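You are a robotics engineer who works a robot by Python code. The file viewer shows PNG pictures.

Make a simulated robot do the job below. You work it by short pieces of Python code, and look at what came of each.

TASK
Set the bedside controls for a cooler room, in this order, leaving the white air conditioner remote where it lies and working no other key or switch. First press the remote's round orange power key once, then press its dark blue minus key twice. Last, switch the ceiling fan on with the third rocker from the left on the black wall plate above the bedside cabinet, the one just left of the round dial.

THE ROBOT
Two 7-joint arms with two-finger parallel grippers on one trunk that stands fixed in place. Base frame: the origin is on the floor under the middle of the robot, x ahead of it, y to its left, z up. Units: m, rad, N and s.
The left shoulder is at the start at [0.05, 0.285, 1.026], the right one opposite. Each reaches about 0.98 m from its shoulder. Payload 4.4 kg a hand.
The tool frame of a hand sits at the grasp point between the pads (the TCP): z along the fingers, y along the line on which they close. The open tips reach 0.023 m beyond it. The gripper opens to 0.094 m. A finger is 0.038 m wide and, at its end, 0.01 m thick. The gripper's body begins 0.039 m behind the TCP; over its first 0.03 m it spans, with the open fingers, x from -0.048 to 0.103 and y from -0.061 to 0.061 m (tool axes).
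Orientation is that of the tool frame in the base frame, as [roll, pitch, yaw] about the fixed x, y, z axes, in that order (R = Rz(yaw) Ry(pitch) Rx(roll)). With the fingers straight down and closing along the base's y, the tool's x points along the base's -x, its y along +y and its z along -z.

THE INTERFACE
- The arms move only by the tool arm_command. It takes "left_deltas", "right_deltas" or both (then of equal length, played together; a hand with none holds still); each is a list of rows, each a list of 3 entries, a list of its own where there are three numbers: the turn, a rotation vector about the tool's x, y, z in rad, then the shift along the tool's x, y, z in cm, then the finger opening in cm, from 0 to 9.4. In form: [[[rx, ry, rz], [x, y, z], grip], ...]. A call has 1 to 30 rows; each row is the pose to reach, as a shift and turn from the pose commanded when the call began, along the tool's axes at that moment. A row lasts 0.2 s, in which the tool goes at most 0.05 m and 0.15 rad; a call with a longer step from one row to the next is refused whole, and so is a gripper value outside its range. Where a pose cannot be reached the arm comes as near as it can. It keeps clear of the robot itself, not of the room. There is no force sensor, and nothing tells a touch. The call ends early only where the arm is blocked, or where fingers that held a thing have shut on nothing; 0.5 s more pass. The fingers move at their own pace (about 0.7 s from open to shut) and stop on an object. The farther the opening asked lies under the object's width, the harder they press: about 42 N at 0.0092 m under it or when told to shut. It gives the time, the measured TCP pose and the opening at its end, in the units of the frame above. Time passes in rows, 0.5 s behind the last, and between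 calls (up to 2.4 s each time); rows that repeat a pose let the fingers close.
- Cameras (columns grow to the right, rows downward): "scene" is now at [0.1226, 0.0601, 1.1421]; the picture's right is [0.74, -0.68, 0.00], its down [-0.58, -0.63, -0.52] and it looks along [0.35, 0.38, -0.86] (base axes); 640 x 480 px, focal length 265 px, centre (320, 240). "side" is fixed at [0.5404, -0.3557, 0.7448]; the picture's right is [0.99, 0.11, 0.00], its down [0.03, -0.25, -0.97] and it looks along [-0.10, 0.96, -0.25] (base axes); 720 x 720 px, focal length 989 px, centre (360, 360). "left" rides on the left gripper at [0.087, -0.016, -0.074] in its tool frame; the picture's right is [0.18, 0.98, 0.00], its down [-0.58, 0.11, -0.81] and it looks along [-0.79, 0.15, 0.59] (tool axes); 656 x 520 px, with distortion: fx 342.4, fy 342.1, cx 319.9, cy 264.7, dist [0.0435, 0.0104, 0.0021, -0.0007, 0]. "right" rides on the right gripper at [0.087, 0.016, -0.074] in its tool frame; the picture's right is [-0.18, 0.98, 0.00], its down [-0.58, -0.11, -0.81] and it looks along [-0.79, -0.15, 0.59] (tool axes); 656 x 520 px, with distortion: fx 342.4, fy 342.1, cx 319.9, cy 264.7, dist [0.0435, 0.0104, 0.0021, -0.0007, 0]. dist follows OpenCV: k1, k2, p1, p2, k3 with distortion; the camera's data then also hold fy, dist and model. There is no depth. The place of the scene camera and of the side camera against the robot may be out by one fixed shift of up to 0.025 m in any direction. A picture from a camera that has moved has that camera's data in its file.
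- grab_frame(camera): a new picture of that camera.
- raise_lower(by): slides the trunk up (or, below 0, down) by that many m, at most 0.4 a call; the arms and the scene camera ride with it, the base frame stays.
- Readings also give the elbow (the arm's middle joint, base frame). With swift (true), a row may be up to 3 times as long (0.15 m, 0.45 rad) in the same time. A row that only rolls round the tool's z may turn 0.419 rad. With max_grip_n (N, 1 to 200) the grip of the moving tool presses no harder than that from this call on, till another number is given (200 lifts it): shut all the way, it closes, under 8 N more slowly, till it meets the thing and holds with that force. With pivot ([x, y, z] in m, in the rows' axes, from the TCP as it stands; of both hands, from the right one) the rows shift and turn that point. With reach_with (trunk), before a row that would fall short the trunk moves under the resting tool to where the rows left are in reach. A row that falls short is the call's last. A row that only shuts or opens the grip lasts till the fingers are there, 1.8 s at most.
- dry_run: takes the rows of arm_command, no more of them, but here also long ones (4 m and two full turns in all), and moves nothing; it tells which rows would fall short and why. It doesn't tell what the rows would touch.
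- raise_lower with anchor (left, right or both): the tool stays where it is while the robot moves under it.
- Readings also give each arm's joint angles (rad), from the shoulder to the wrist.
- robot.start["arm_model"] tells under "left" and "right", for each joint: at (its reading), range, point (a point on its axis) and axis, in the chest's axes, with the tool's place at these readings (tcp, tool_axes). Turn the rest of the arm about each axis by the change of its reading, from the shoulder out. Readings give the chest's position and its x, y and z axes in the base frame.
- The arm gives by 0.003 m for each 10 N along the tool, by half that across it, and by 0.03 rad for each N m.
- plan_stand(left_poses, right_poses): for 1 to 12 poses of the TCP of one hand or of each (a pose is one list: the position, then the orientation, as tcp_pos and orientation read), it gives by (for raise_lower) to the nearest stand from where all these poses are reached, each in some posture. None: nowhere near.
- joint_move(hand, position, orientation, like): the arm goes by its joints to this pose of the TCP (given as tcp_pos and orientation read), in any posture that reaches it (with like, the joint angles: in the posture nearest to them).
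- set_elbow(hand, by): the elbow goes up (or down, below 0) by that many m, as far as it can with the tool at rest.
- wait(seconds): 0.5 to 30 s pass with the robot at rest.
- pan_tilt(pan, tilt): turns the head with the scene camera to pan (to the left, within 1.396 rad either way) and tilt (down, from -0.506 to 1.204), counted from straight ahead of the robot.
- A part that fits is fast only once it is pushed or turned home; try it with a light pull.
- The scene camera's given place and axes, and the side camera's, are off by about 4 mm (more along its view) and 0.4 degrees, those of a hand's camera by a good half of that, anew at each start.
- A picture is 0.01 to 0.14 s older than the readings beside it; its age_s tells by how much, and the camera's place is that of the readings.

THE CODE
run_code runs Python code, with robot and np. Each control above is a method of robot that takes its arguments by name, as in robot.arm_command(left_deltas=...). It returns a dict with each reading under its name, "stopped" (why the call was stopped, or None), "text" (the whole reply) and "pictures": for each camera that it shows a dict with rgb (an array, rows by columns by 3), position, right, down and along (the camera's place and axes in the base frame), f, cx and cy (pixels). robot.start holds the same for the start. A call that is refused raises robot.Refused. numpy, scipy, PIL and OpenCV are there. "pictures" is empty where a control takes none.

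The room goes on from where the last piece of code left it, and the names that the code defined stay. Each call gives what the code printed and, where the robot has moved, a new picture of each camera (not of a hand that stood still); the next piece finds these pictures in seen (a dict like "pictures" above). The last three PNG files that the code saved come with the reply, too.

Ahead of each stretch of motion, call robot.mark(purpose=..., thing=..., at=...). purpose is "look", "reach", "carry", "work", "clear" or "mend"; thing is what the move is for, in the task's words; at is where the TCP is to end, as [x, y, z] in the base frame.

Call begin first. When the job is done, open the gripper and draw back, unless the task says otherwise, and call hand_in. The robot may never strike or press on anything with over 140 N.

Request:
begin()

```text
The code runs in /workdir/runs/start0.
time: 0.0
left_tcp_pos: [0.3838, 0.4569, 0.6867]
left_orientation: [3.14, 0.001, -3.141]
left_finger_gap: 0.0941
left_joint angles: [-0.127, 1.213, -0.182, 2.18, 1.1, -1.531, 0.628]
left_elbow: [0.0475, 0.679, 0.8721]
right_tcp_pos: [0.5842, 0.0822, 0.6761]
right_orientation: [-3.141, 0.0, -3.141]
right_finger_gap: 0.0941
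right_joint angles: [1.18, 0.059, -1.492, 1.312, -1.962, 1.522, -1.894]
right_elbow: [0.439, -0.2905, 0.8663]
trunk travel left (down, up): [-0.105, 0.458]
chest position: [-0.0004, -0.0001, 1.0257]
chest axes: [[1.0, 0.0004, 0.0], [-0.0004, 1.0, 0.0], [0.0, 0.0, 1.0]]
head pan, tilt: [0.827, 1.026]
at 0 s; pictures: scene, right, left, side
```

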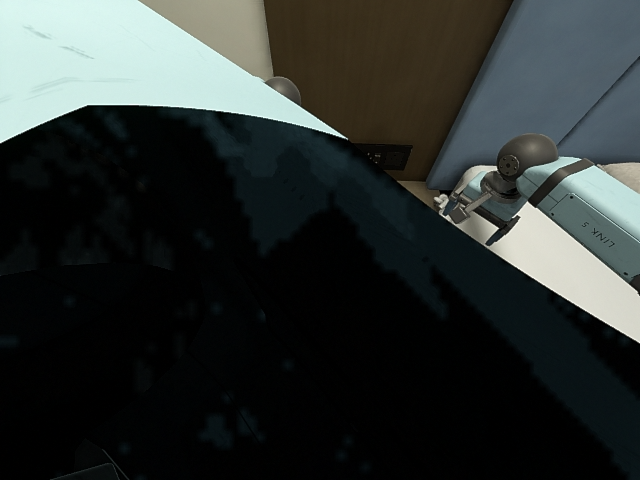

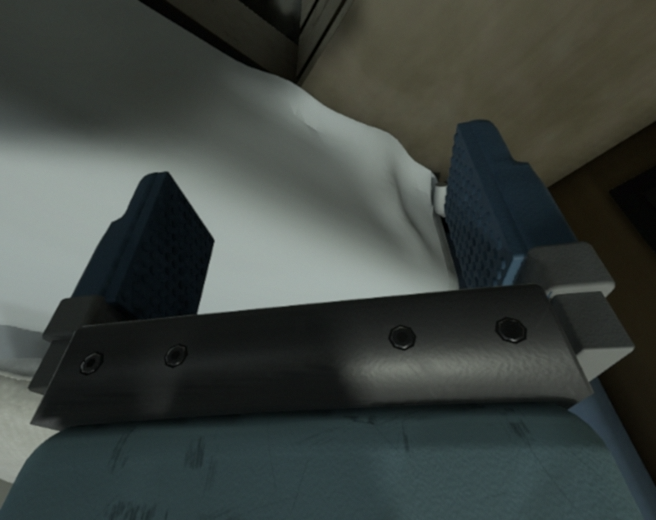

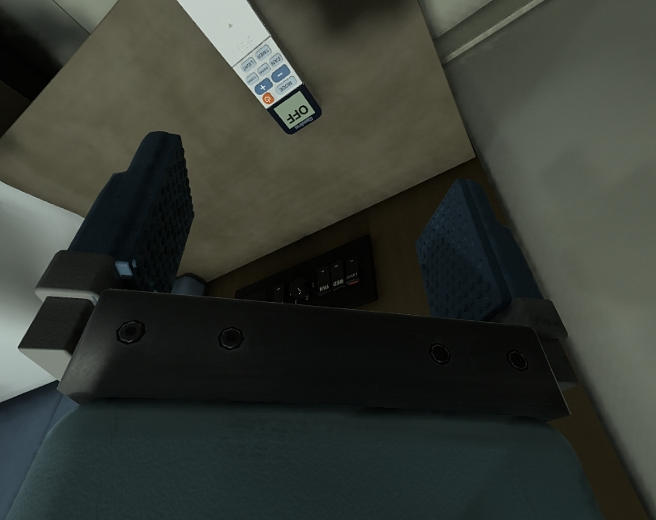

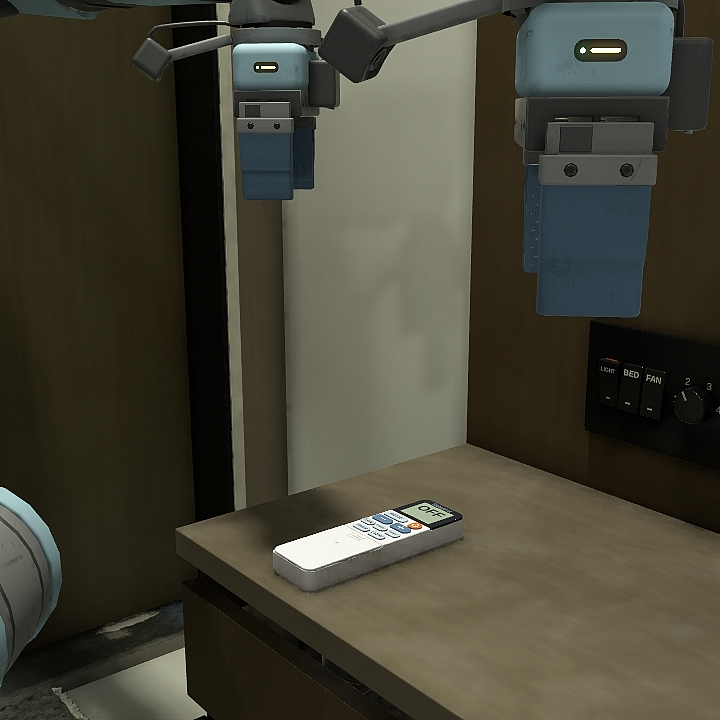

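```python
from PIL import Image
import cv2
s=robot.start
print(s.keys())
for k,v in s.items():
    if k not in('pictures',): print(k, v)
for c,p in s['pictures'].items():
    print(c,{k:v for k,v in p.items() if k!='rgb'})
def crop(p,box,sc,name):
    im=Image.fromarray(p['rgb'] if isinstance(p,dict) else p).crop(box)
    im=im.resize((im.width*sc,im.height*sc),Image.BICUBIC); im.save(name)
P=s['pictures']
crop(P['left'],(170,0,350,150),6,'a.png')
crop(P['side'],(260,470,480,610),5,'b.png')
crop(P['side'],(570,300,720,480),6,'c.png')
```

```text
dict_keys(['stopped', 'text', 'time', 'left_tcp_pos', 'left_orientation', 'left_finger_gap', 'left_joint angles', 'left_elbow', 'right_tcp_pos', 'right_orientation', 'right_finger_gap', 'right_joint angles', 'right_elbow', 'trunk travel left (down, up)', 'chest position', 'chest axes', 'head pan, tilt', 'pictures', 'arm_model'])
stopped None
text time: 0.0
left_tcp_pos: [0.3838, 0.4569, 0.6867]
left_orientation: [3.14, 0.001, -3.141]
left_finger_gap: 0.0941
left_joint angles: [-0.127, 1.213, -0.182, 2.18, 1.1, -1.531, 0.628]
left_elbow: [0.0475, 0.679, 0.8721]
right_tcp_pos: [0.5842, 0.0822, 0.6761]
right_orientation: [-3.141, 0.0, -3.141]
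right_finger_gap: 0.0941
right_joint angles: [1.18, 0.059, -1.492, 1.312, -1.962, 1.522, -1.894]
right_elbow: [0.439, -0.2905, 0.8663]
trunk travel left (down, up): [-0.105, 0.458]
chest position: [-0.0004, -0.0001, 1.0257]
chest axes: [[1.0, 0.0004, 0.0], [-0.0004, 1.0, 0.0], [0.0, 0.0, 1.0]]
head pan, tilt: [0.827, 1.026]
time 0.0
left_tcp_pos [0.3838, 0.4569, 0.6867]
left_orientation [3.14, 0.001, -3.141]
left_finger_gap 0.0941
left_joint angles [-0.127, 1.213, -0.182, 2.18, 1.1, -1.531, 0.628]
left_elbow [0.0475, 0.679, 0.8721]
right_tcp_pos [0.5842, 0.0822, 0.6761]
right_orientation [-3.141, 0.0, -3.141]
right_finger_gap 0.0941
right_joint angles [1.18, 0.059, -1.492, 1.312, -1.962, 1.522, -1.894]
right_elbow [0.439, -0.2905, 0.8663]
trunk travel left (down, up) [-0.105, 0.458]
chest position [-0.0004, -0.0001, 1.0257]
chest axes [[1.0, 0.0004, 0.0], [-0.0004, 1.0, 0.0], [0.0, 0.0, 1.0]]
head pan, tilt [0.827, 1.026]
arm_model {'left': {'at': [-0.12811, 1.21265, -0.18064, 2.18044, 1.09956, -1.53048, 0.62849], 'range': [[-1.15192, 2.96706], [-0.40143, 2.56563], [-2.56563, 2.56563], [0.03491, 2.51327], [-2.86234, 2.86234], [-2.00713, 2.00713], [-3.00197, 3.00197]], 'point': [[0.05, 0.2094, 0.0], [0.05, 0.285, 0.0], [0.0444, 0.403, -0.0438], [0.0503, 0.6771, -0.1519], [0.1639, 0.6165, -0.1661], [0.3836, 0.4566, -0.1773], [0.3836, 0.4566, -0.2323]], 'axis': [[0.0, -1.0, 0.0], [0.9918, 0.0, -0.1278], [0.0448, -0.9366, 0.3476], [-0.296, -0.3448, -0.8908], [-0.8079, 0.5879, 0.0409], [-0.5884, -0.8085, -0.0012], [-0.0003, -0.0013, 1.0]], 'slides': [False, False, False, False, False, False, False], 'tcp': [0.3837, 0.4568, -0.3393], 'tool_axes': [[-1.0, 0.0007, -0.0003], [0.0007, 1.0, 0.0013], [0.0003, 0.0013, -1.0]]}, 'right': {'at': [1.17984, 0.05917, -1.49261, 1.31179, -1.9614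, 1.52245, -1.89438], 'range': [[-1.15192, 2.96706], [-0.40143, 2.56563], [-2.56563, 2.56563], [0.03491, 2.51327], [-2.86234, 2.86234], [-2.00713, 2.00713], [-3.00197, 3.00197]], 'point': [[0.05, -0.2094, 0.0], [0.05, -0.285, 0.0], [0.1663, -0.2925, -0.0479], [0.4393, -0.2899, -0.1588], [0.4974, -0.175, -0.1727], [0.5838, 0.0826, -0.1861], [0.5838, 0.0825, -0.2411]], 'axis': [[0.0, -1.0, 0.0], [-0.3812, 0.0, -0.9245], [0.9229, -0.0592, -0.3805], [0.3757, -0.078, 0.9234], [0.3178, 0.9469, -0.0493], [-0.948, 0.3182, 0.0003], [-0.0006, -0.0008, -1.0]], 'slides': [False, False, False, False, False, False, False], 'tcp': [0.5837, 0.0824, -0.3481], 'tool_axes': [[-1.0, 0.0003, 0.0006], [0.0003, 1.0, -0.0008], [-0.0006, -0.0008, -1.0]]}}
scene {'position': array([0.1226, 0.0601, 1.1421]), 'right': array([ 0.7363, -0.6766,  0.    ]), 'down': array([-0.579 , -0.6301, -0.5174]), 'along': array([ 0.3501,  0.381 , -0.8557]), 'f': 264.8, 'cx': 320.0, 'cy': 240.0, 'age_s': 0.027}
right {'position': array([0.4962, 0.0993, 0.7539]), 'right': array([ 0.183 ,  0.9831, -0.0015]), 'down': array([ 0.5826, -0.1072,  0.8057]), 'along': array([ 0.7919, -0.1483, -0.5924]), 'f': 342.4, 'cx': 319.9, 'cy': 264.7, 'fy': 342.1, 'dist': array([ 0.0435,  0.0104,  0.0021, -0.0007,  0.    ]), 'model': 'radial', 'age_s': 0.037}
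left {'position': array([0.2958, 0.4413, 0.7606]), 'right': array([-0.1839,  0.983 ,  0.0026]), 'down': array([0.5826, 0.1069, 0.8057]), 'along': array([ 0.7916,  0.1496, -0.5923]), 'f': 342.4, 'cx': 319.9, 'cy': 264.7, 'fy': 342.1, 'dist': array([ 0.0435,  0.0104,  0.0021, -0.0007,  0.    ]), 'model': 'radial', 'age_s': 0.037}
side {'position': array([ 0.5404, -0.3557,  0.7448]), 'right': array([0.9942, 0.1074, 0.    ]), 'down': array([ 0.0266, -0.2458, -0.969 ]), 'along': array([-0.1041,  0.9634, -0.2472]), 'f': 989.1, 'cx': 360.0, 'cy': 360.0, 'age_s': 0.044}
at 0 s; pictures: a.png, b.png, c.png
```

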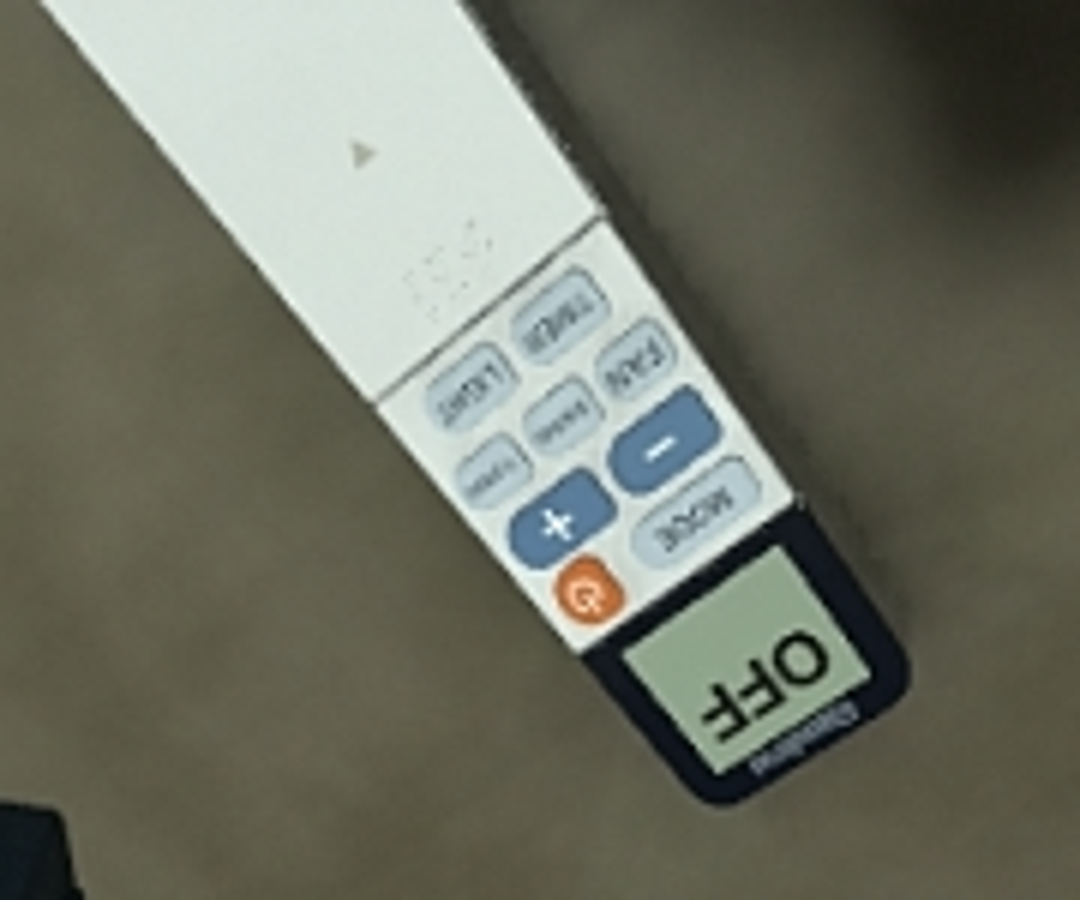

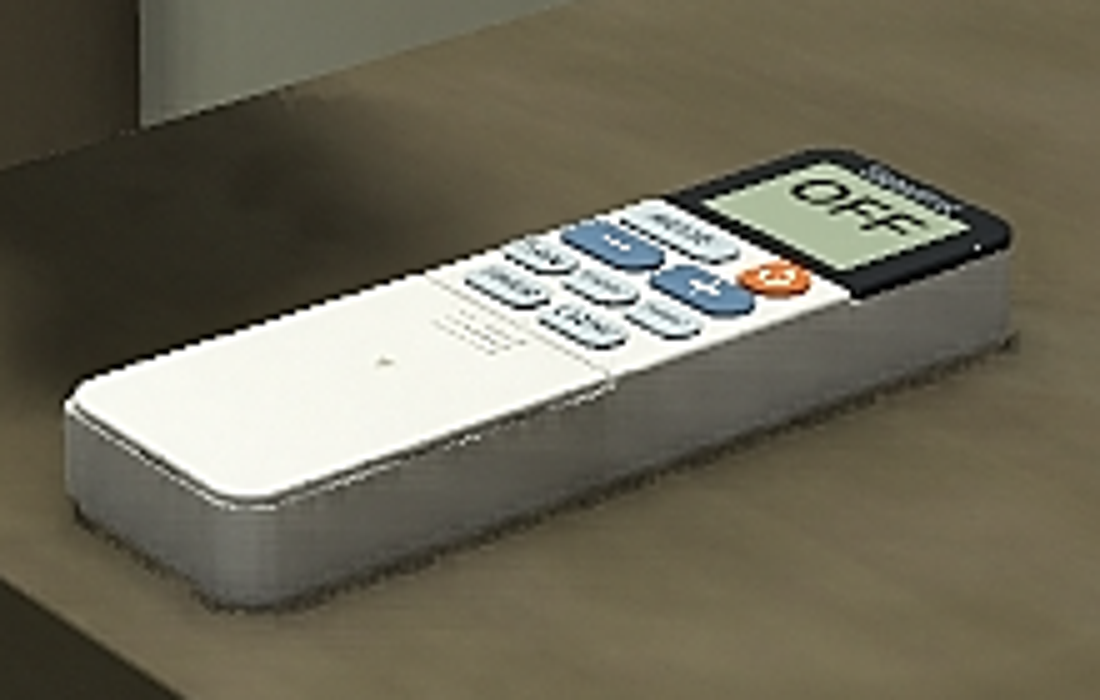

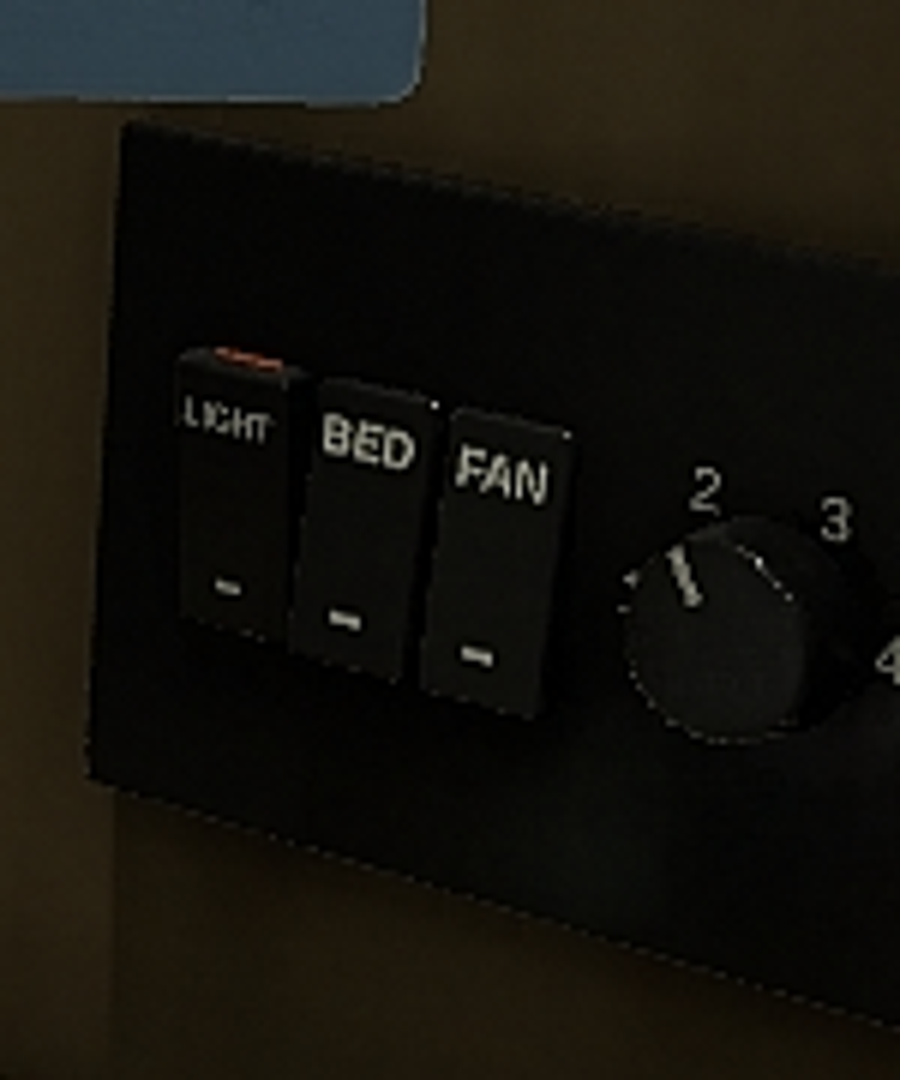

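```python
from scipy.spatial.transform import Rotation as Rot
from scipy.optimize import least_squares
def Kd(p):
    K=np.array([[p['f'],0,p['cx']],[0,p.get('fy',p['f']),p['cy']],[0,0,1.]])
    return K,np.array(p.get('dist',np.zeros(5)),float)
def Rc(p):
    M=np.array([p['right'],p['down'],p['along']]).T
    u,_,vt=np.linalg.svd(M); return u@vt
def ray(p,uv):
    K,d=Kd(p)
    x=cv2.undistortPoints(np.array([[uv]],float),K,d)[0,0]
    v=Rc(p)@np.array([x[0],x[1],1]); return np.array(p['position'],float),v/np.linalg.norm(v)
def proj(p,X,sh=np.zeros(3)):
    K,d=Kd(p); X=np.atleast_2d(X).astype(float)
    Xc=(X-p['position']-sh)@Rc(p)
    return cv2.projectPoints(Xc,np.zeros(3),np.zeros(3),K,d)[0][:,0]
def tri(rays):
    A=np.zeros((3,3));b=np.zeros(3)
    for o,v in rays:
        M=np.eye(3)-np.outer(v,v);A+=M;b+=M@o
    X=np.linalg.solve(A,b)
    return X,[np.linalg.norm(np.cross(X-o,v)) for o,v in rays]
np.set_printoptions(precision=4,suppress=True)
def L(x,y): return (170+x/6-.5,y/6-.5)
def S(x,y): return (260+x/5-.5,470+y/5-.5)
pts={'power':(L(588,594),S(777,275)),'minus':(L(661,448),S(617,243)),'plus':(L(556,523),S(706,286)),'tri':(L(362,154),S(385,361)),'lcd1':(L(622,654),S(843,271)),'lcd2':(L(780,545),S(702,202)),'lcd3':(L(872,678),S(826,163)),'lcd4':(L(716,775),S(969,228))}
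for k,(a,b) in pts.items():
    print(k,*tri([ray(P['left'],a),ray(P['side'],b)]))
for h in('left','right'):
    t=np.array(s[h+'_tcp_pos']);R=Rot.from_euler('xyz',s[h+'_orientation']).as_matrix()
    for y in(-.057,-.047,.047,.057):
        print(h,y,proj(P['side'],[t+R@np.array([x,y,.023]) for x in(-.019,.019)]).ravel())
crop(P['side'],(220,90,340,220),8,'a.png')
crop(P['side'],(500,130,680,330),5,'b.png')
im=np.clip(P['left']['rgb'].astype(float)*3,0,255).astype(np.uint8)
crop(im,(225,220,395,320),6,'c.png')
```

```text
power [0.4992 0.4236 0.3995] [np.float64(0.004471605643992247), np.float64(0.00447160564399225)]
minus [0.4713 0.4342 0.3999] [np.float64(0.003972807524981804), np.float64(0.003972807524981669)]
plus [0.4876 0.4175 0.3998] [np.float64(0.004363625322695562), np.float64(0.0043636253226955034)]
tri [0.4379 0.3864 0.3988] [np.float64(0.003085848853620776), np.float64(0.0030858488536207513)]
lcd1 [0.5102 0.4303 0.3977] [np.float64(0.004506162879641493), np.float64(0.004506162879641618)]
lcd2 [0.4844 0.4561 0.3987] [np.float64(0.004226666033626094), np.float64(0.004226666033626144)]
lcd3 [0.5054 0.4761 0.3985] [np.float64(0.004281580891932604), np.float64(0.004281580891932649)]
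lcd4 [0.5312 0.4499 0.3979] [np.float64(0.004757189774150526), np.float64(0.004757189774150688)]
left -0.057 [287.8918 216.3439 239.494  215.8343]
left -0.047 [290.1601 214.967  242.3515 214.4707]
left 0.047 [309.0063 203.527  266.1069 203.1346]
left 0.057 [310.7809 202.4497 268.3451 202.0665]
right -0.057 [626.9491 351.9333 527.6693 349.4485]
right -0.047 [623.0897 345.9549 526.2601 343.5898]
right 0.047 [594.3343 301.4107 515.7381 299.8449]
right 0.057 [591.8971 297.6354 514.8445 296.1299]
at 0 s; pictures: a.png, b.png, c.png
```

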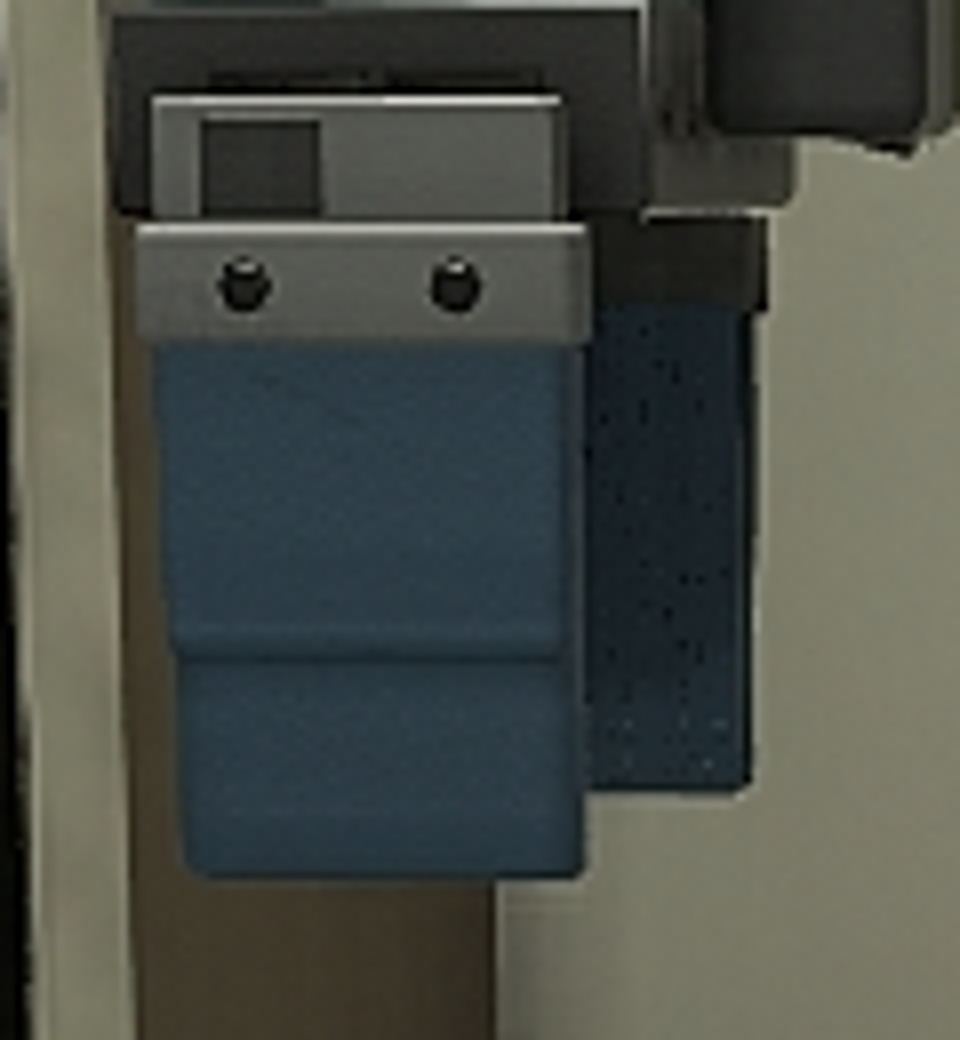

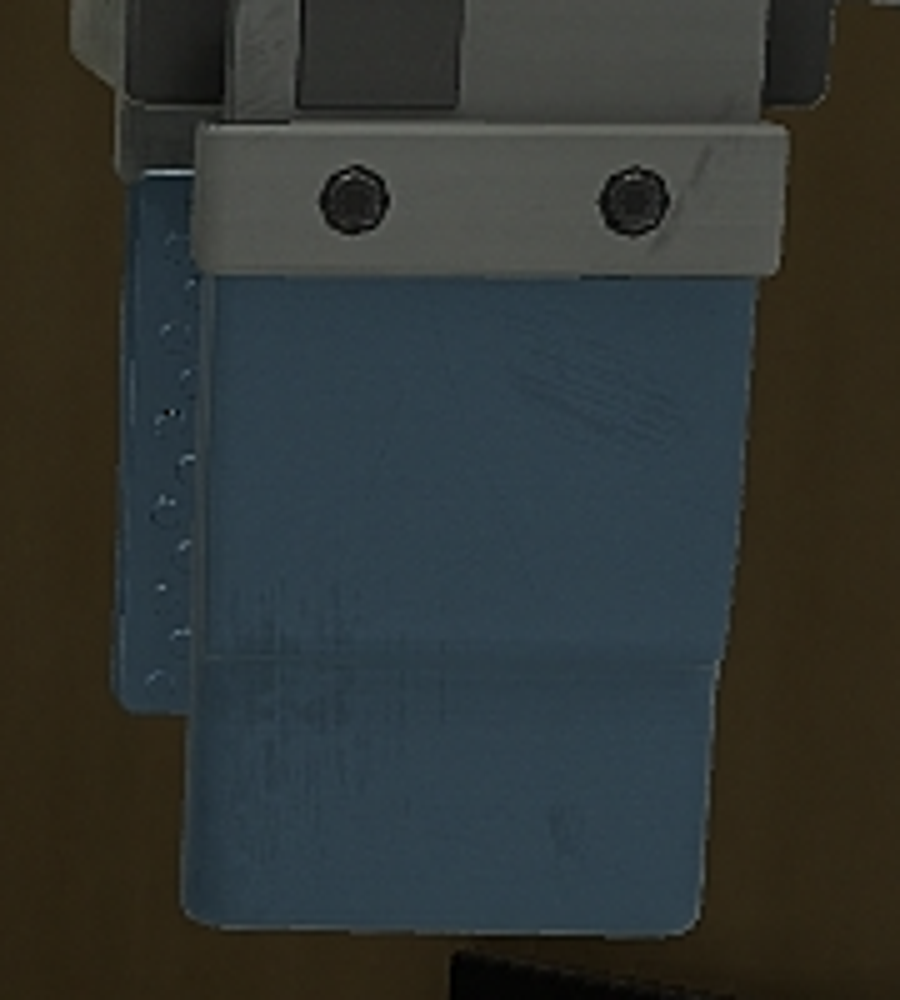

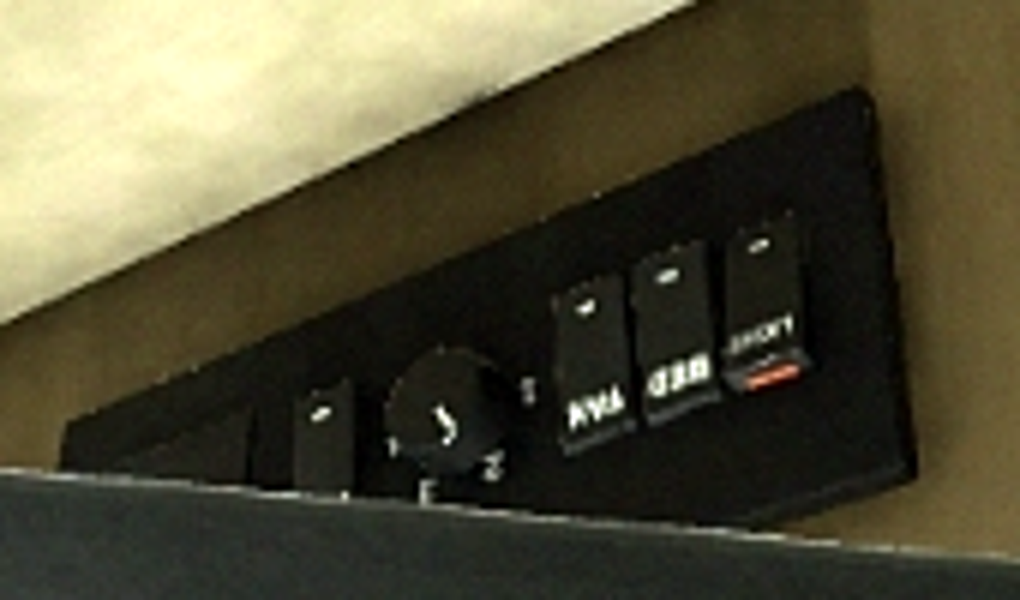

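```python
def grab(cam,n=6):
    ims=[]
    for i in range(n):
        r=robot.grab_frame(camera=cam); p=r['pictures'][cam]; ims.append(p['rgb'].astype(float))
    p=dict(p); p['avg']=np.mean(ims,0); p['rgb']=np.clip(p['avg']+.5,0,255).astype(np.uint8); return p,r
L0,r=grab('left'); S0,r=grab('side'); 
print(r['text'])
print({k:v for k,v in L0.items() if k not in('rgb','avg')})
def gam(p,g=0.5):
    a=p['avg'] if 'avg' in p else p['rgb'].astype(float)
    return np.clip(255*(a/255)**g,0,255).astype(np.uint8)
crop(gam(L0),(10,110,230,400),4,'a.png')
crop(gam(L0),(390,160,600,420),4,'b.png')
crop(gam(S0),(0,0,720,720),2,'c.png')
```

```text
taken
{'position': array([0.2958, 0.4413, 0.7606]), 'right': array([-0.1839,  0.983 ,  0.0026]), 'down': array([0.5826, 0.1069, 0.8057]), 'along': array([ 0.7916,  0.1496, -0.5923]), 'f': 342.4, 'cx': 319.9, 'cy': 264.7, 'fy': 342.1, 'dist': array([ 0.0435,  0.0104,  0.0021, -0.0007,  0.    ]), 'model': 'radial', 'age_s': 0.037}
at 0 s; pictures: a.png, b.png, c.png
```

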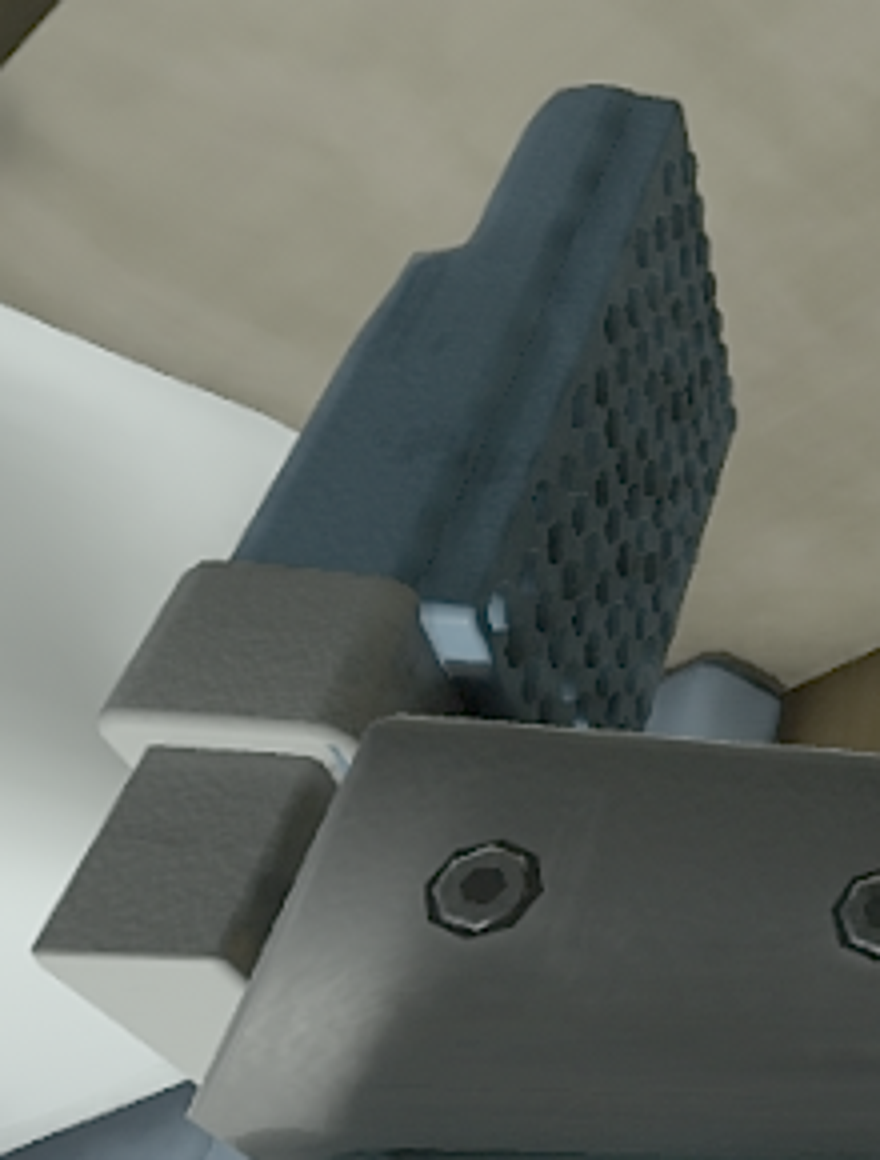

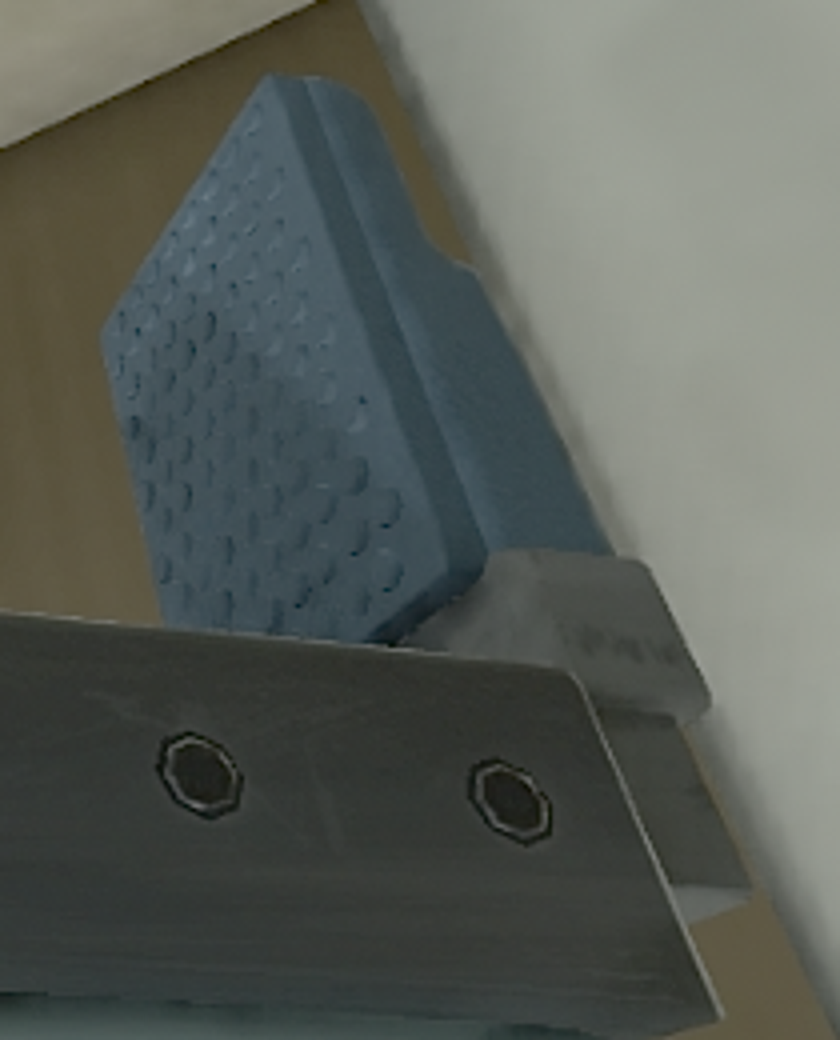

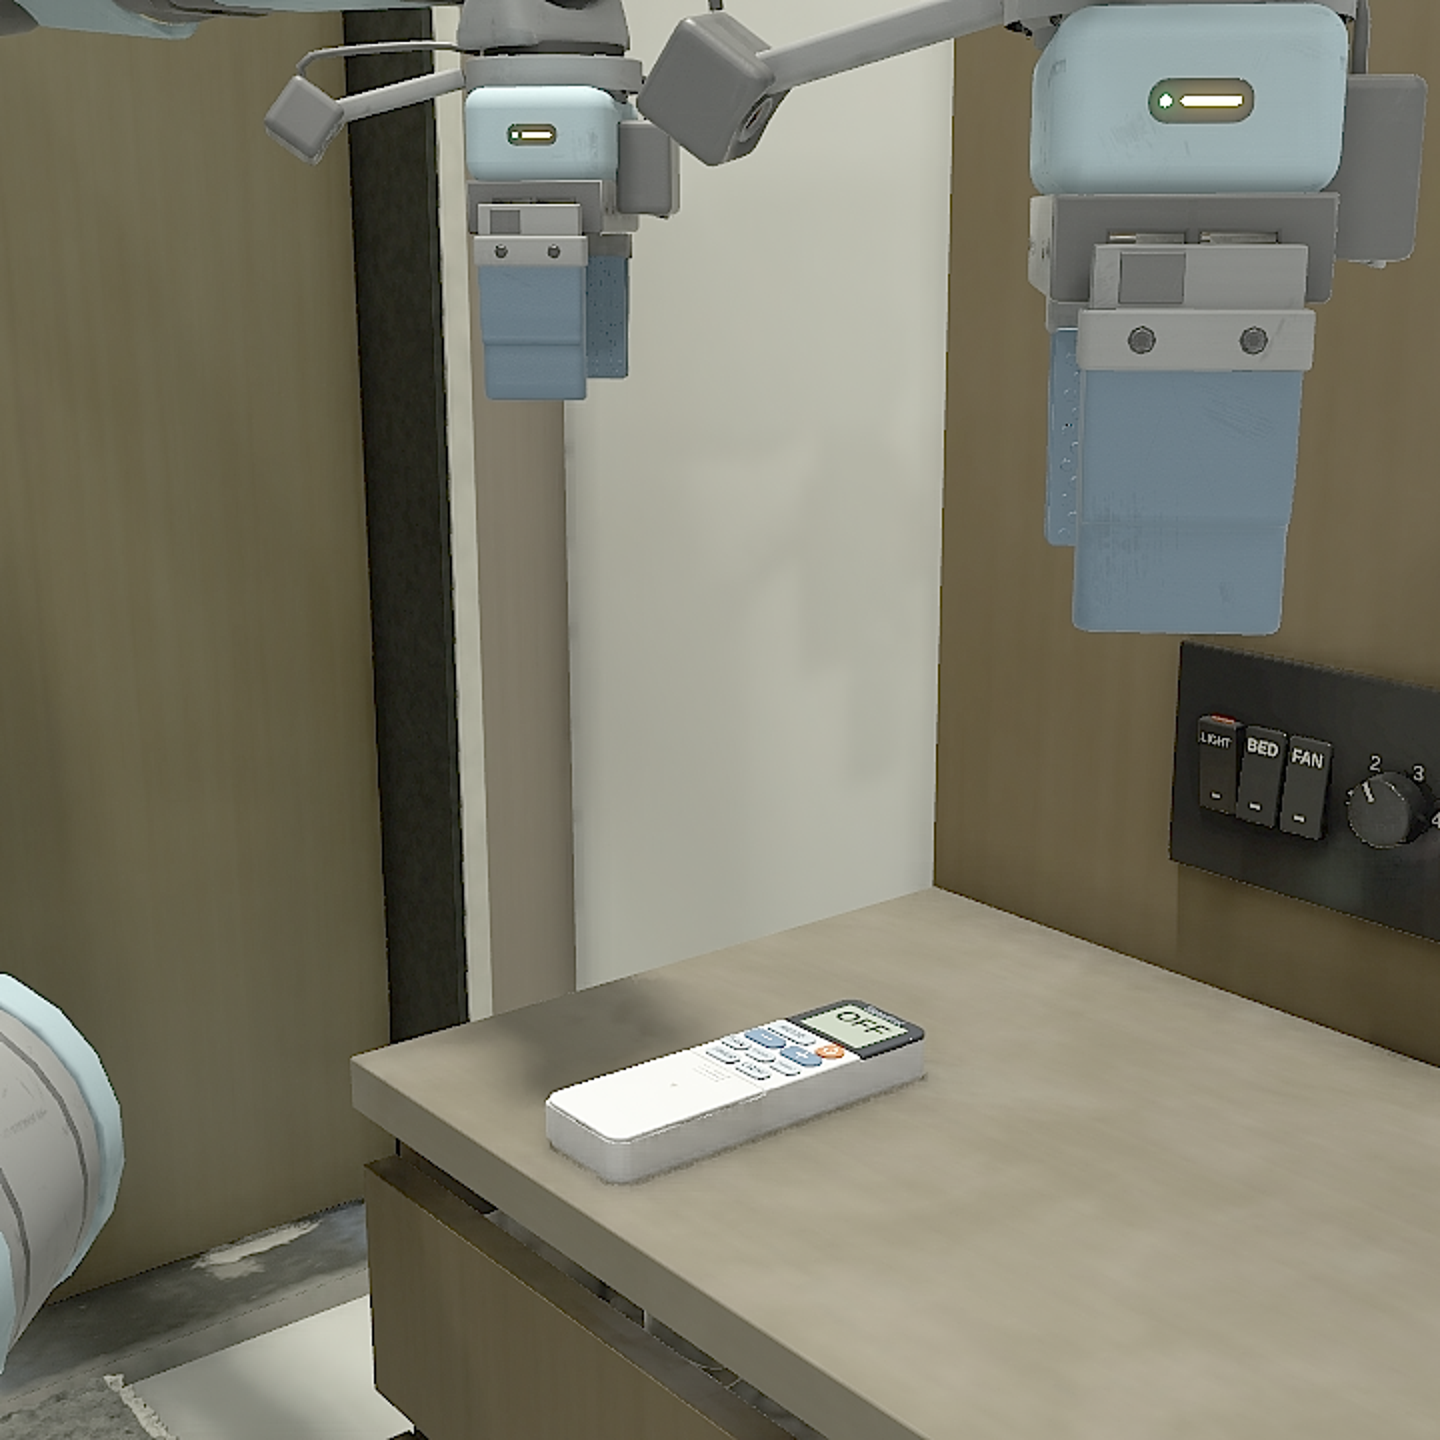

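```python
def C(x0,y0,sc): return lambda x,y:(x0+x/sc-.5,y0+y/sc-.5)
def pose(r,h='left'): return np.array(r[h+'_tcp_pos']),Rot.from_euler('xyz',r[h+'_orientation']).as_matrix()
Sc=C(570,300,6);Lc=C(225,220,6)
pts.update({'fan_d':(Lc(587,306),Sc(477,656)),'bed_d':(Lc(667,274),Sc(344,619)),'light_d':(Lc(759,245),Sc(228,586)),'red':(Lc(771,377),Sc(249,360)),'two':(Lc(493,465),Sc(706,490)),'fan_t':(Lc(596,407),Sc(502,476)),'pl_ll':(Lc(862,88),Sc(88,775)),'pl_ul':(Lc(905,462),Sc(124,122)),'cab_bl':((475.5,157),(466,442.5))})
tL,RL=pose(s);tR,RR=pose(s,'right')
A=C(10,110,4);B=C(390,160,4);SA=C(220,90,8);SB=C(500,130,5)
fl=[((.019,-.047,.023),A(681,99)),((-.019,-.047,.023),A(738,425)),((.019,.047,.023),B(270,71)),((-.019,.047,.023),B(100,335))]
for X,uv in fl: print(proj(L0,tL+RL@X),uv)
fs=[(tL+RL@[.019,-.053,.023],SA(185,879)),(tL+RL@[-.019,-.05,.023],SA(586,879)),(tL+RL@[-.019,.05,.023],SA(752,795)),(tR+RR@[.019,-.05,.023],SB(183,928)),(tR+RR@[-.019,-.053,.023],SB(700,938)),(tR+RR@[.019,.05,.023],SB(112,713))]
def adj(p,dt,dr,local=False):
    q=dict(p);R=Rc(p)
    q['position']=p['position']+(R@dt if local else dt)
    R2=R@Rot.from_rotvec(dr).as_matrix(); q['right'],q['down'],q['along']=R2.T; return q
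names=list(pts)
X0=np.array([tri([ray(L0,a),ray(S0,b)])[0] for a,b in pts.values()])
def res(x):
    sc=adj(S0,x[:3],x[3:6]);lc=adj(L0,x[6:9],x[9:12],True);X=x[12:].reshape(-1,3)
    r=[x[:3]/.015,x[3:6]/.005,x[6:9]/.002,x[9:12]/.003]
    r.append((proj(lc,X)-[pts[n][0] for n in names]).ravel()/.4)
    r.append((proj(sc,X)-[pts[n][1] for n in names]).ravel()/.4)
    r.append((proj(lc,[tL+RL@a for a,b in fl])-[b for a,b in fl]).ravel()/1.5)
    r.append((proj(sc,[a for a,b in fs])-[b for a,b in fs]).ravel()/1.2)
    r.append((X[4:8,2]-X[4:8,2].mean())/.0003)
    return np.concatenate(r)
o=least_squares(res,np.r_[np.zeros(12),X0.ravel()],x_scale=.001)
cov=np.linalg.inv(o.jac.T@o.jac);sd=np.sqrt(np.diag(cov))
print(o.cost,o.x[:12],sd[:12])
W=dict(zip(names,o.x[12:].reshape(-1,3)))
for i,n in enumerate(names):print(n,W[n],sd[12+3*i:15+3*i])
print(res(o.x)[-24:])
sc=adj(S0,o.x[:3],o.x[3:6]);lc=adj(L0,o.x[6:9],o.x[9:12],True)
def onz(p,uv,z):
    a,v=ray(p,uv);return a+v*(z-a[2])/v[2]
zc=W['cab_bl'][2]
for uv in[(176,528),(463,719),(719,533)]:print(onz(sc,uv,zc))
for uv in[(418,0),(208,281),(118,0),(0,137)]:print(onz(lc,uv,zc))
```

```text
[[178.3621 131.7067]] (179.75, 134.25)
[[192.5951 216.9629]] (194.0, 215.75)
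[[458.2281 176.3283]] (457.0, 177.25)
[[414.3481 244.4507]] (414.5, 243.25)
10.967403110567556 [-0.0007  0.0098 -0.0147  0.001  -0.0048  0.0041 -0.0001  0.0001 -0.0018
 -0.0018  0.0002 -0.0008] [0.0013 0.0028 0.0013 0.0017 0.0025 0.0027 0.0005 0.0005 0.0006 0.0024
 0.0028 0.0021]
power [0.4982 0.422  0.3928] [0.0009 0.0009 0.0013]
minus [0.4705 0.4328 0.3928] [0.0008 0.0009 0.0013]
plus [0.4867 0.4158 0.393 ] [0.0008 0.0009 0.0013]
tri [0.4373 0.3842 0.3918] [0.0008 0.0009 0.0012]
lcd1 [0.5091 0.4287 0.3913] [0.0009 0.0009 0.0013]
lcd2 [0.4834 0.4551 0.3914] [0.0009 0.0009 0.0014]
lcd3 [0.5043 0.4754 0.3914] [0.001  0.001  0.0014]
lcd4 [0.5299 0.4487 0.3914] [0.001  0.001  0.0014]
fan_d [0.7007 0.5215 0.4693] [0.0016 0.0013 0.0014]
bed_d [0.6838 0.5379 0.4696] [0.0016 0.0013 0.0014]
light_d [0.669  0.557  0.4689] [0.0016 0.0013 0.0014]
red [0.6704 0.558  0.5049] [0.0016 0.0012 0.0013]
two [0.7277 0.503  0.5007] [0.0017 0.0012 0.0013]
fan_t [0.7031 0.524  0.4965] [0.0016 0.0012 0.0013]
pl_ll [0.6522 0.5806 0.4299] [0.0016 0.0015 0.0016]
pl_ul [0.6522 0.5806 0.5367] [0.0015 0.0012 0.0012]
cab_bl [0.5393 0.6997 0.3714] [0.0015 0.0022 0.0021]
[ 0.7561 -0.9138  0.2302  0.6167 -0.3863 -0.2374 -0.7774  0.4932 -0.2749
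 -0.3895 -0.6868 -0.5361 -0.9018 -0.4733  0.1444 -0.6795 -0.6105  0.4235
  1.3811  0.535  -0.3158  0.1758  0.1215  0.0185]
[0.2859 0.4424 0.3714]
[0.5413 0.1848 0.3714]
[0.7594 0.4791 0.3714]
[0.3933 0.5528 0.3714]
[0.9151 0.3251 0.3714]
[0.4467 0.2822 0.3714]
[0.6262 0.1029 0.3714]
at 0 s; pictures: none, as the robot has not moved
```

```python
u=(W['lcd3']+W['lcd4']-W['lcd1']-W['lcd2']);u[2]=0;u/=np.linalg.norm(u);v=np.cross([0,0,1],u);Z=np.array([0,0,1.])
def rect(p,c,a,b,half=.035,sc=12000,g=1):
    n=int(2*half*sc);i=(np.arange(n)+.5)/sc-half
    X=c+i[None,:,None]*a+i[:,None,None]*b
    uv=proj(p,X.reshape(-1,3)).reshape(n,n,2).astype(np.float32)
    return cv2.remap(gam(p,g),uv[...,0],uv[...,1],cv2.INTER_CUBIC)
c0=(W['minus']+W['plus'])/2
Image.fromarray(np.hstack([rect(lc,c0,-v,-u),rect(sc,c0,-v,-u)])).save('a.png')
R0=np.diag([-1.,1,-1])
def Rt(deg): return Rot.from_rotvec(-v*np.radians(deg)).as_matrix()@R0
Rp=Rt(37);print(u,Rp,Rp.T@-Z)
tip=np.array([.018,-.0082,.0222])
cmd=[tL.copy(),RL.copy()]
def rows(poses,grip):
    g=np.broadcast_to(grip,len(poses))
    return [[Rot.from_matrix(cmd[1].T@R).as_rotvec().tolist(),(cmd[1].T@(t-cmd[0])*100).tolist(),float(gi)] for (t,R),gi in zip(poses,g)]
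def seg(a,b,n,ctrl=None):
    out=[];rv=Rot.from_matrix(b[1]@a[1].T).as_rotvec()
    for i in range(1,n+1):
        f=i/n;f=f*f*(3-2*f)
        t=a[0]+(b[0]-a[0])*f if ctrl is None else (1-f)**2*a[0]+2*f*(1-f)*ctrl+f*f*b[0]
        out.append((t,Rot.from_rotvec(rv*f).as_matrix()@a[1]))
    return out
hov=(W['power']+.025*Z-Rp@tip,Rp)
path=seg(cmd,hov,12,ctrl=hov[0]+.1*Z)
print(hov[0]);print(robot.dry_run(left_deltas=rows(path,0))['text'])
Rw=Rt(55);tipw=np.array([-.018,.0082,.0222])
print(robot.dry_run(left_deltas=rows([hov,(W['power']-.003*Z-Rp@tip,Rp),(W['minus']-.003*Z-Rp@tip,Rp),(W['fan_d']-.03*u-Rw@tipw,Rw),(W['fan_d']+.01*u-Rw@tipw,Rw)],0))['text'])
# camera housing outline in tool frame
for uv in[(264,125),(300,72),(345,108),(314,165)]:
    a,d=ray(sc,(uv[0]/2,uv[1]/2));X=a+d*(.44-a[1])/d[1];q=RL.T@(X-tL);print(q,(Rp@(q-tip))[2])
```

```text
[0.7196 0.6944 0.    ] [[-0.8957 -0.1006  0.433 ]
 [ 0.1006  0.9029  0.4179]
 [-0.433   0.4179 -0.7986]] [ 0.433  -0.4179  0.7986]
[0.5039 0.4183 0.4467]
every row is in reach
every row is in reach
[ 0.1119 -0.0167 -0.0796] 0.03710717017931014
[ 0.0962 -0.0167 -0.0993] 0.05960530357994658
[ 0.0789 -0.0167 -0.0856] 0.056195475348940586
[ 0.0926 -0.0167 -0.0643] 0.03323737377199112
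at 0 s; pictures: scene, side, a.png
```

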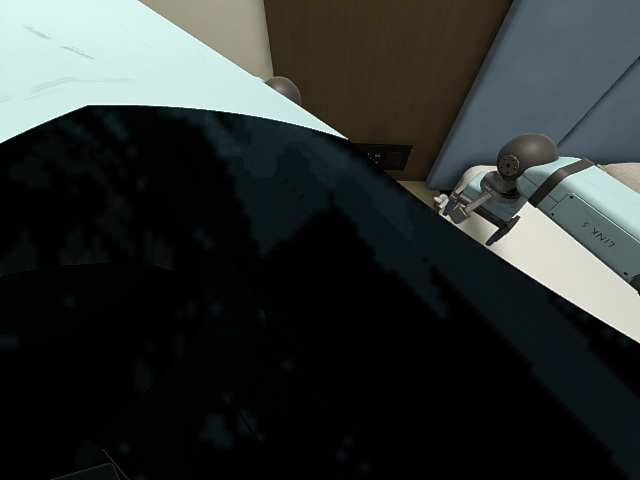

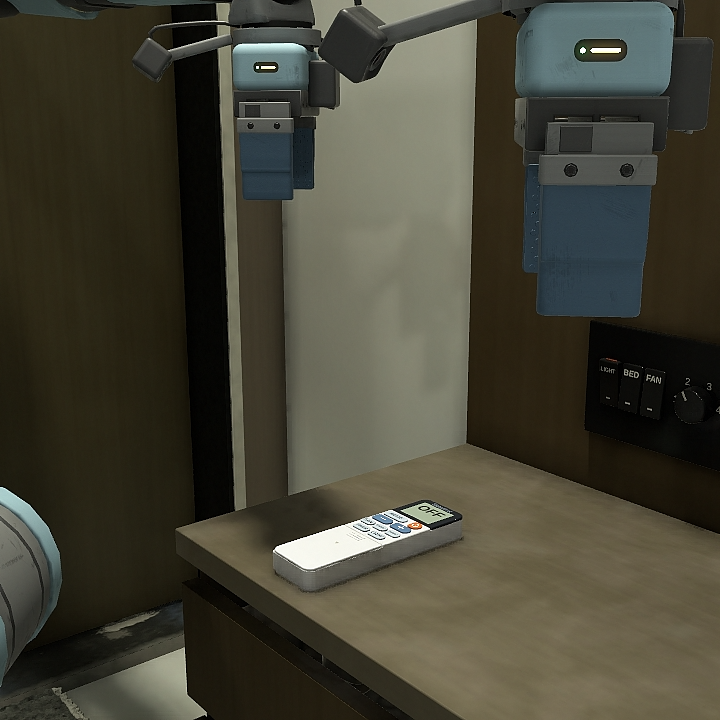

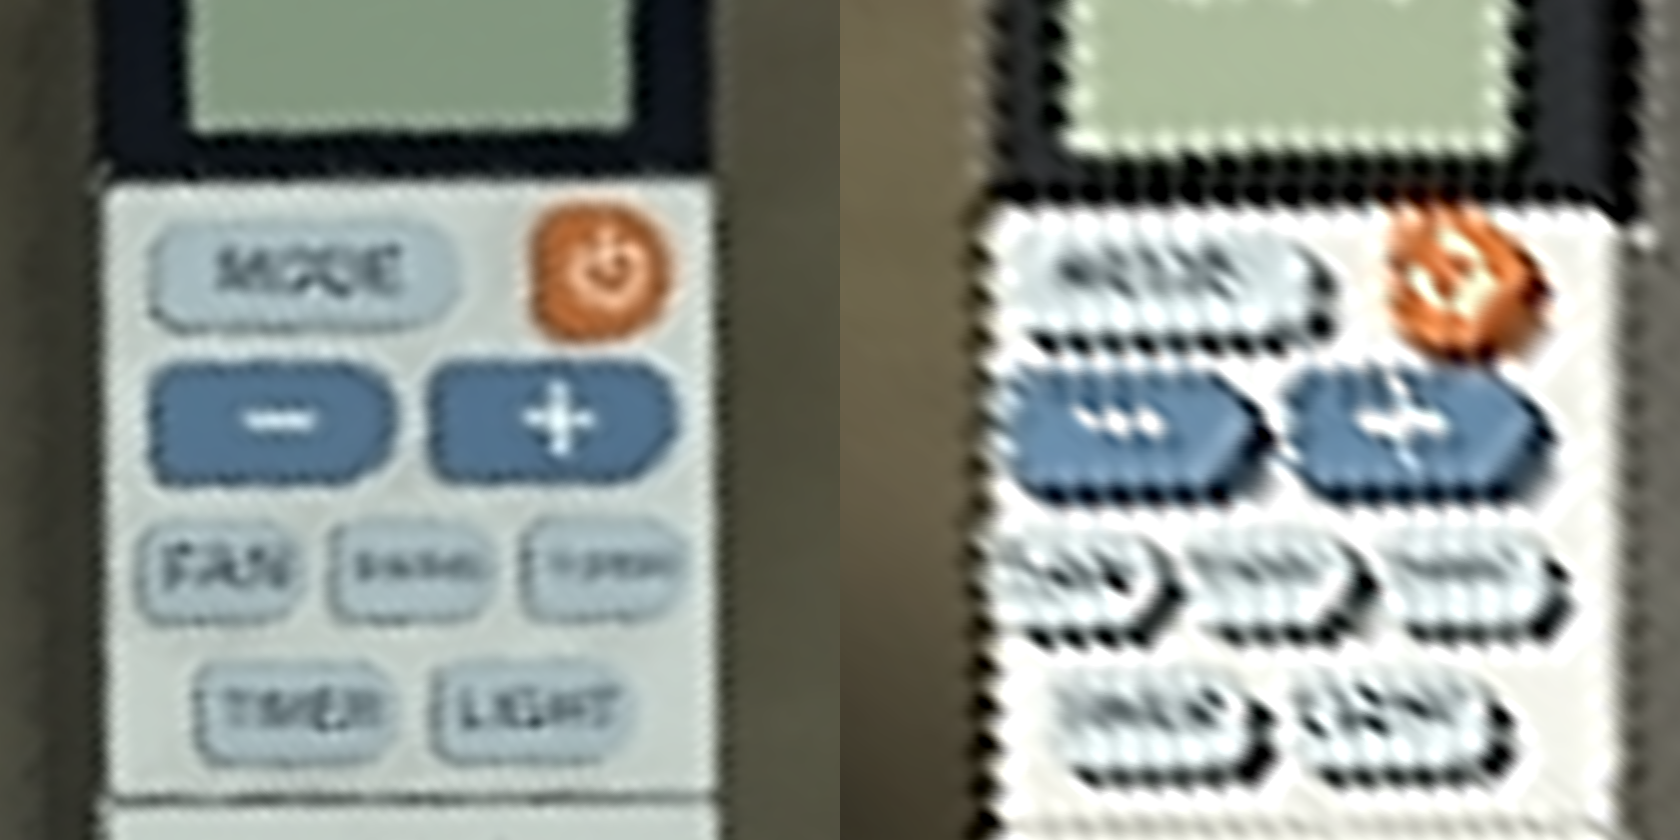

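```python
log=[]
def go(path,grip=0):
    r=robot.arm_command(left_deltas=rows(path,grip))
    cmd[0],cmd[1]=path[-1][0].copy(),path[-1][1].copy()
    t,R=pose(r);print(r['text']);print('stopped',r['stopped'],'err mm',(t-cmd[0])*1000,'rot',Rot.from_matrix(R@cmd[1].T).as_rotvec())
    log.append(r);return r
hov=(W['power']+.02*Z-Rp@tip,Rp)
path=seg(cmd,hov,12,ctrl=hov[0]+.1*Z)
robot.mark(purpose='reach',thing="the remote's round orange power key",at=hov[0].tolist())
r=go(path,np.clip(np.linspace(7.8,-9,12),0,9.4)*(np.arange(12)<5))
L1,_=grab('left');S1,_=grab('side')
crop(gam(L1,.7),(190,30,430,270),5,'a.png')
crop(gam(S1,.7),(330,420,480,570),8,'b.png')
print({k:v_ for k,v_ in L1.items() if k not in('rgb','avg')})
```

```text
time: 2.9
left_tcp_pos: [0.5041, 0.4183, 0.4399]
left_orientation: [2.663, 0.446, 3.028]
left_finger_gap: 0.0001
left_joint angles: [0.115, 0.681, -0.67, 1.599, -0.049, -1.194, 0.77]
left_elbow: [0.1028, 0.5421, 0.6936]
right_tcp_pos: [0.5842, 0.0822, 0.676]
right_orientation: [-3.141, 0.0, -3.141]
right_finger_gap: 0.0941
right_joint angles: [1.18, 0.059, -1.492, 1.311, -1.962, 1.522, -1.895]
right_elbow: [0.439, -0.2905, 0.8663]
left joints allow a turn about the tool's z of: [4.887, -2.443]
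trunk travel left (down, up): [-0.105, 0.458]
chest position: [-0.0004, -0.0001, 1.0257]
chest axes: [[1.0, 0.0, 0.0], [0.0, 1.0, 0.0], [0.0, 0.0, 1.0]]
head pan, tilt: [0.827, 1.026]
stopped None err mm [ 0.1752 -0.0291 -1.8446] rot [-0.0029  0.0022 -0.0033]
{'position': array([0.3969, 0.3812, 0.4557]), 'right': array([-0.2602,  0.9083,  0.3275]), 'down': array([ 0.1614, -0.2936,  0.9422]), 'along': array([ 0.952 ,  0.298 , -0.0702]), 'f': 342.4, 'cx': 319.9, 'cy': 264.7, 'fy': 342.1, 'dist': array([ 0.0435,  0.0104,  0.0021, -0.0007,  0.    ]), 'model': 'radial', 'age_s': 0.033}
at 3 s; pictures: scene, left, side, a.png, b.png
```

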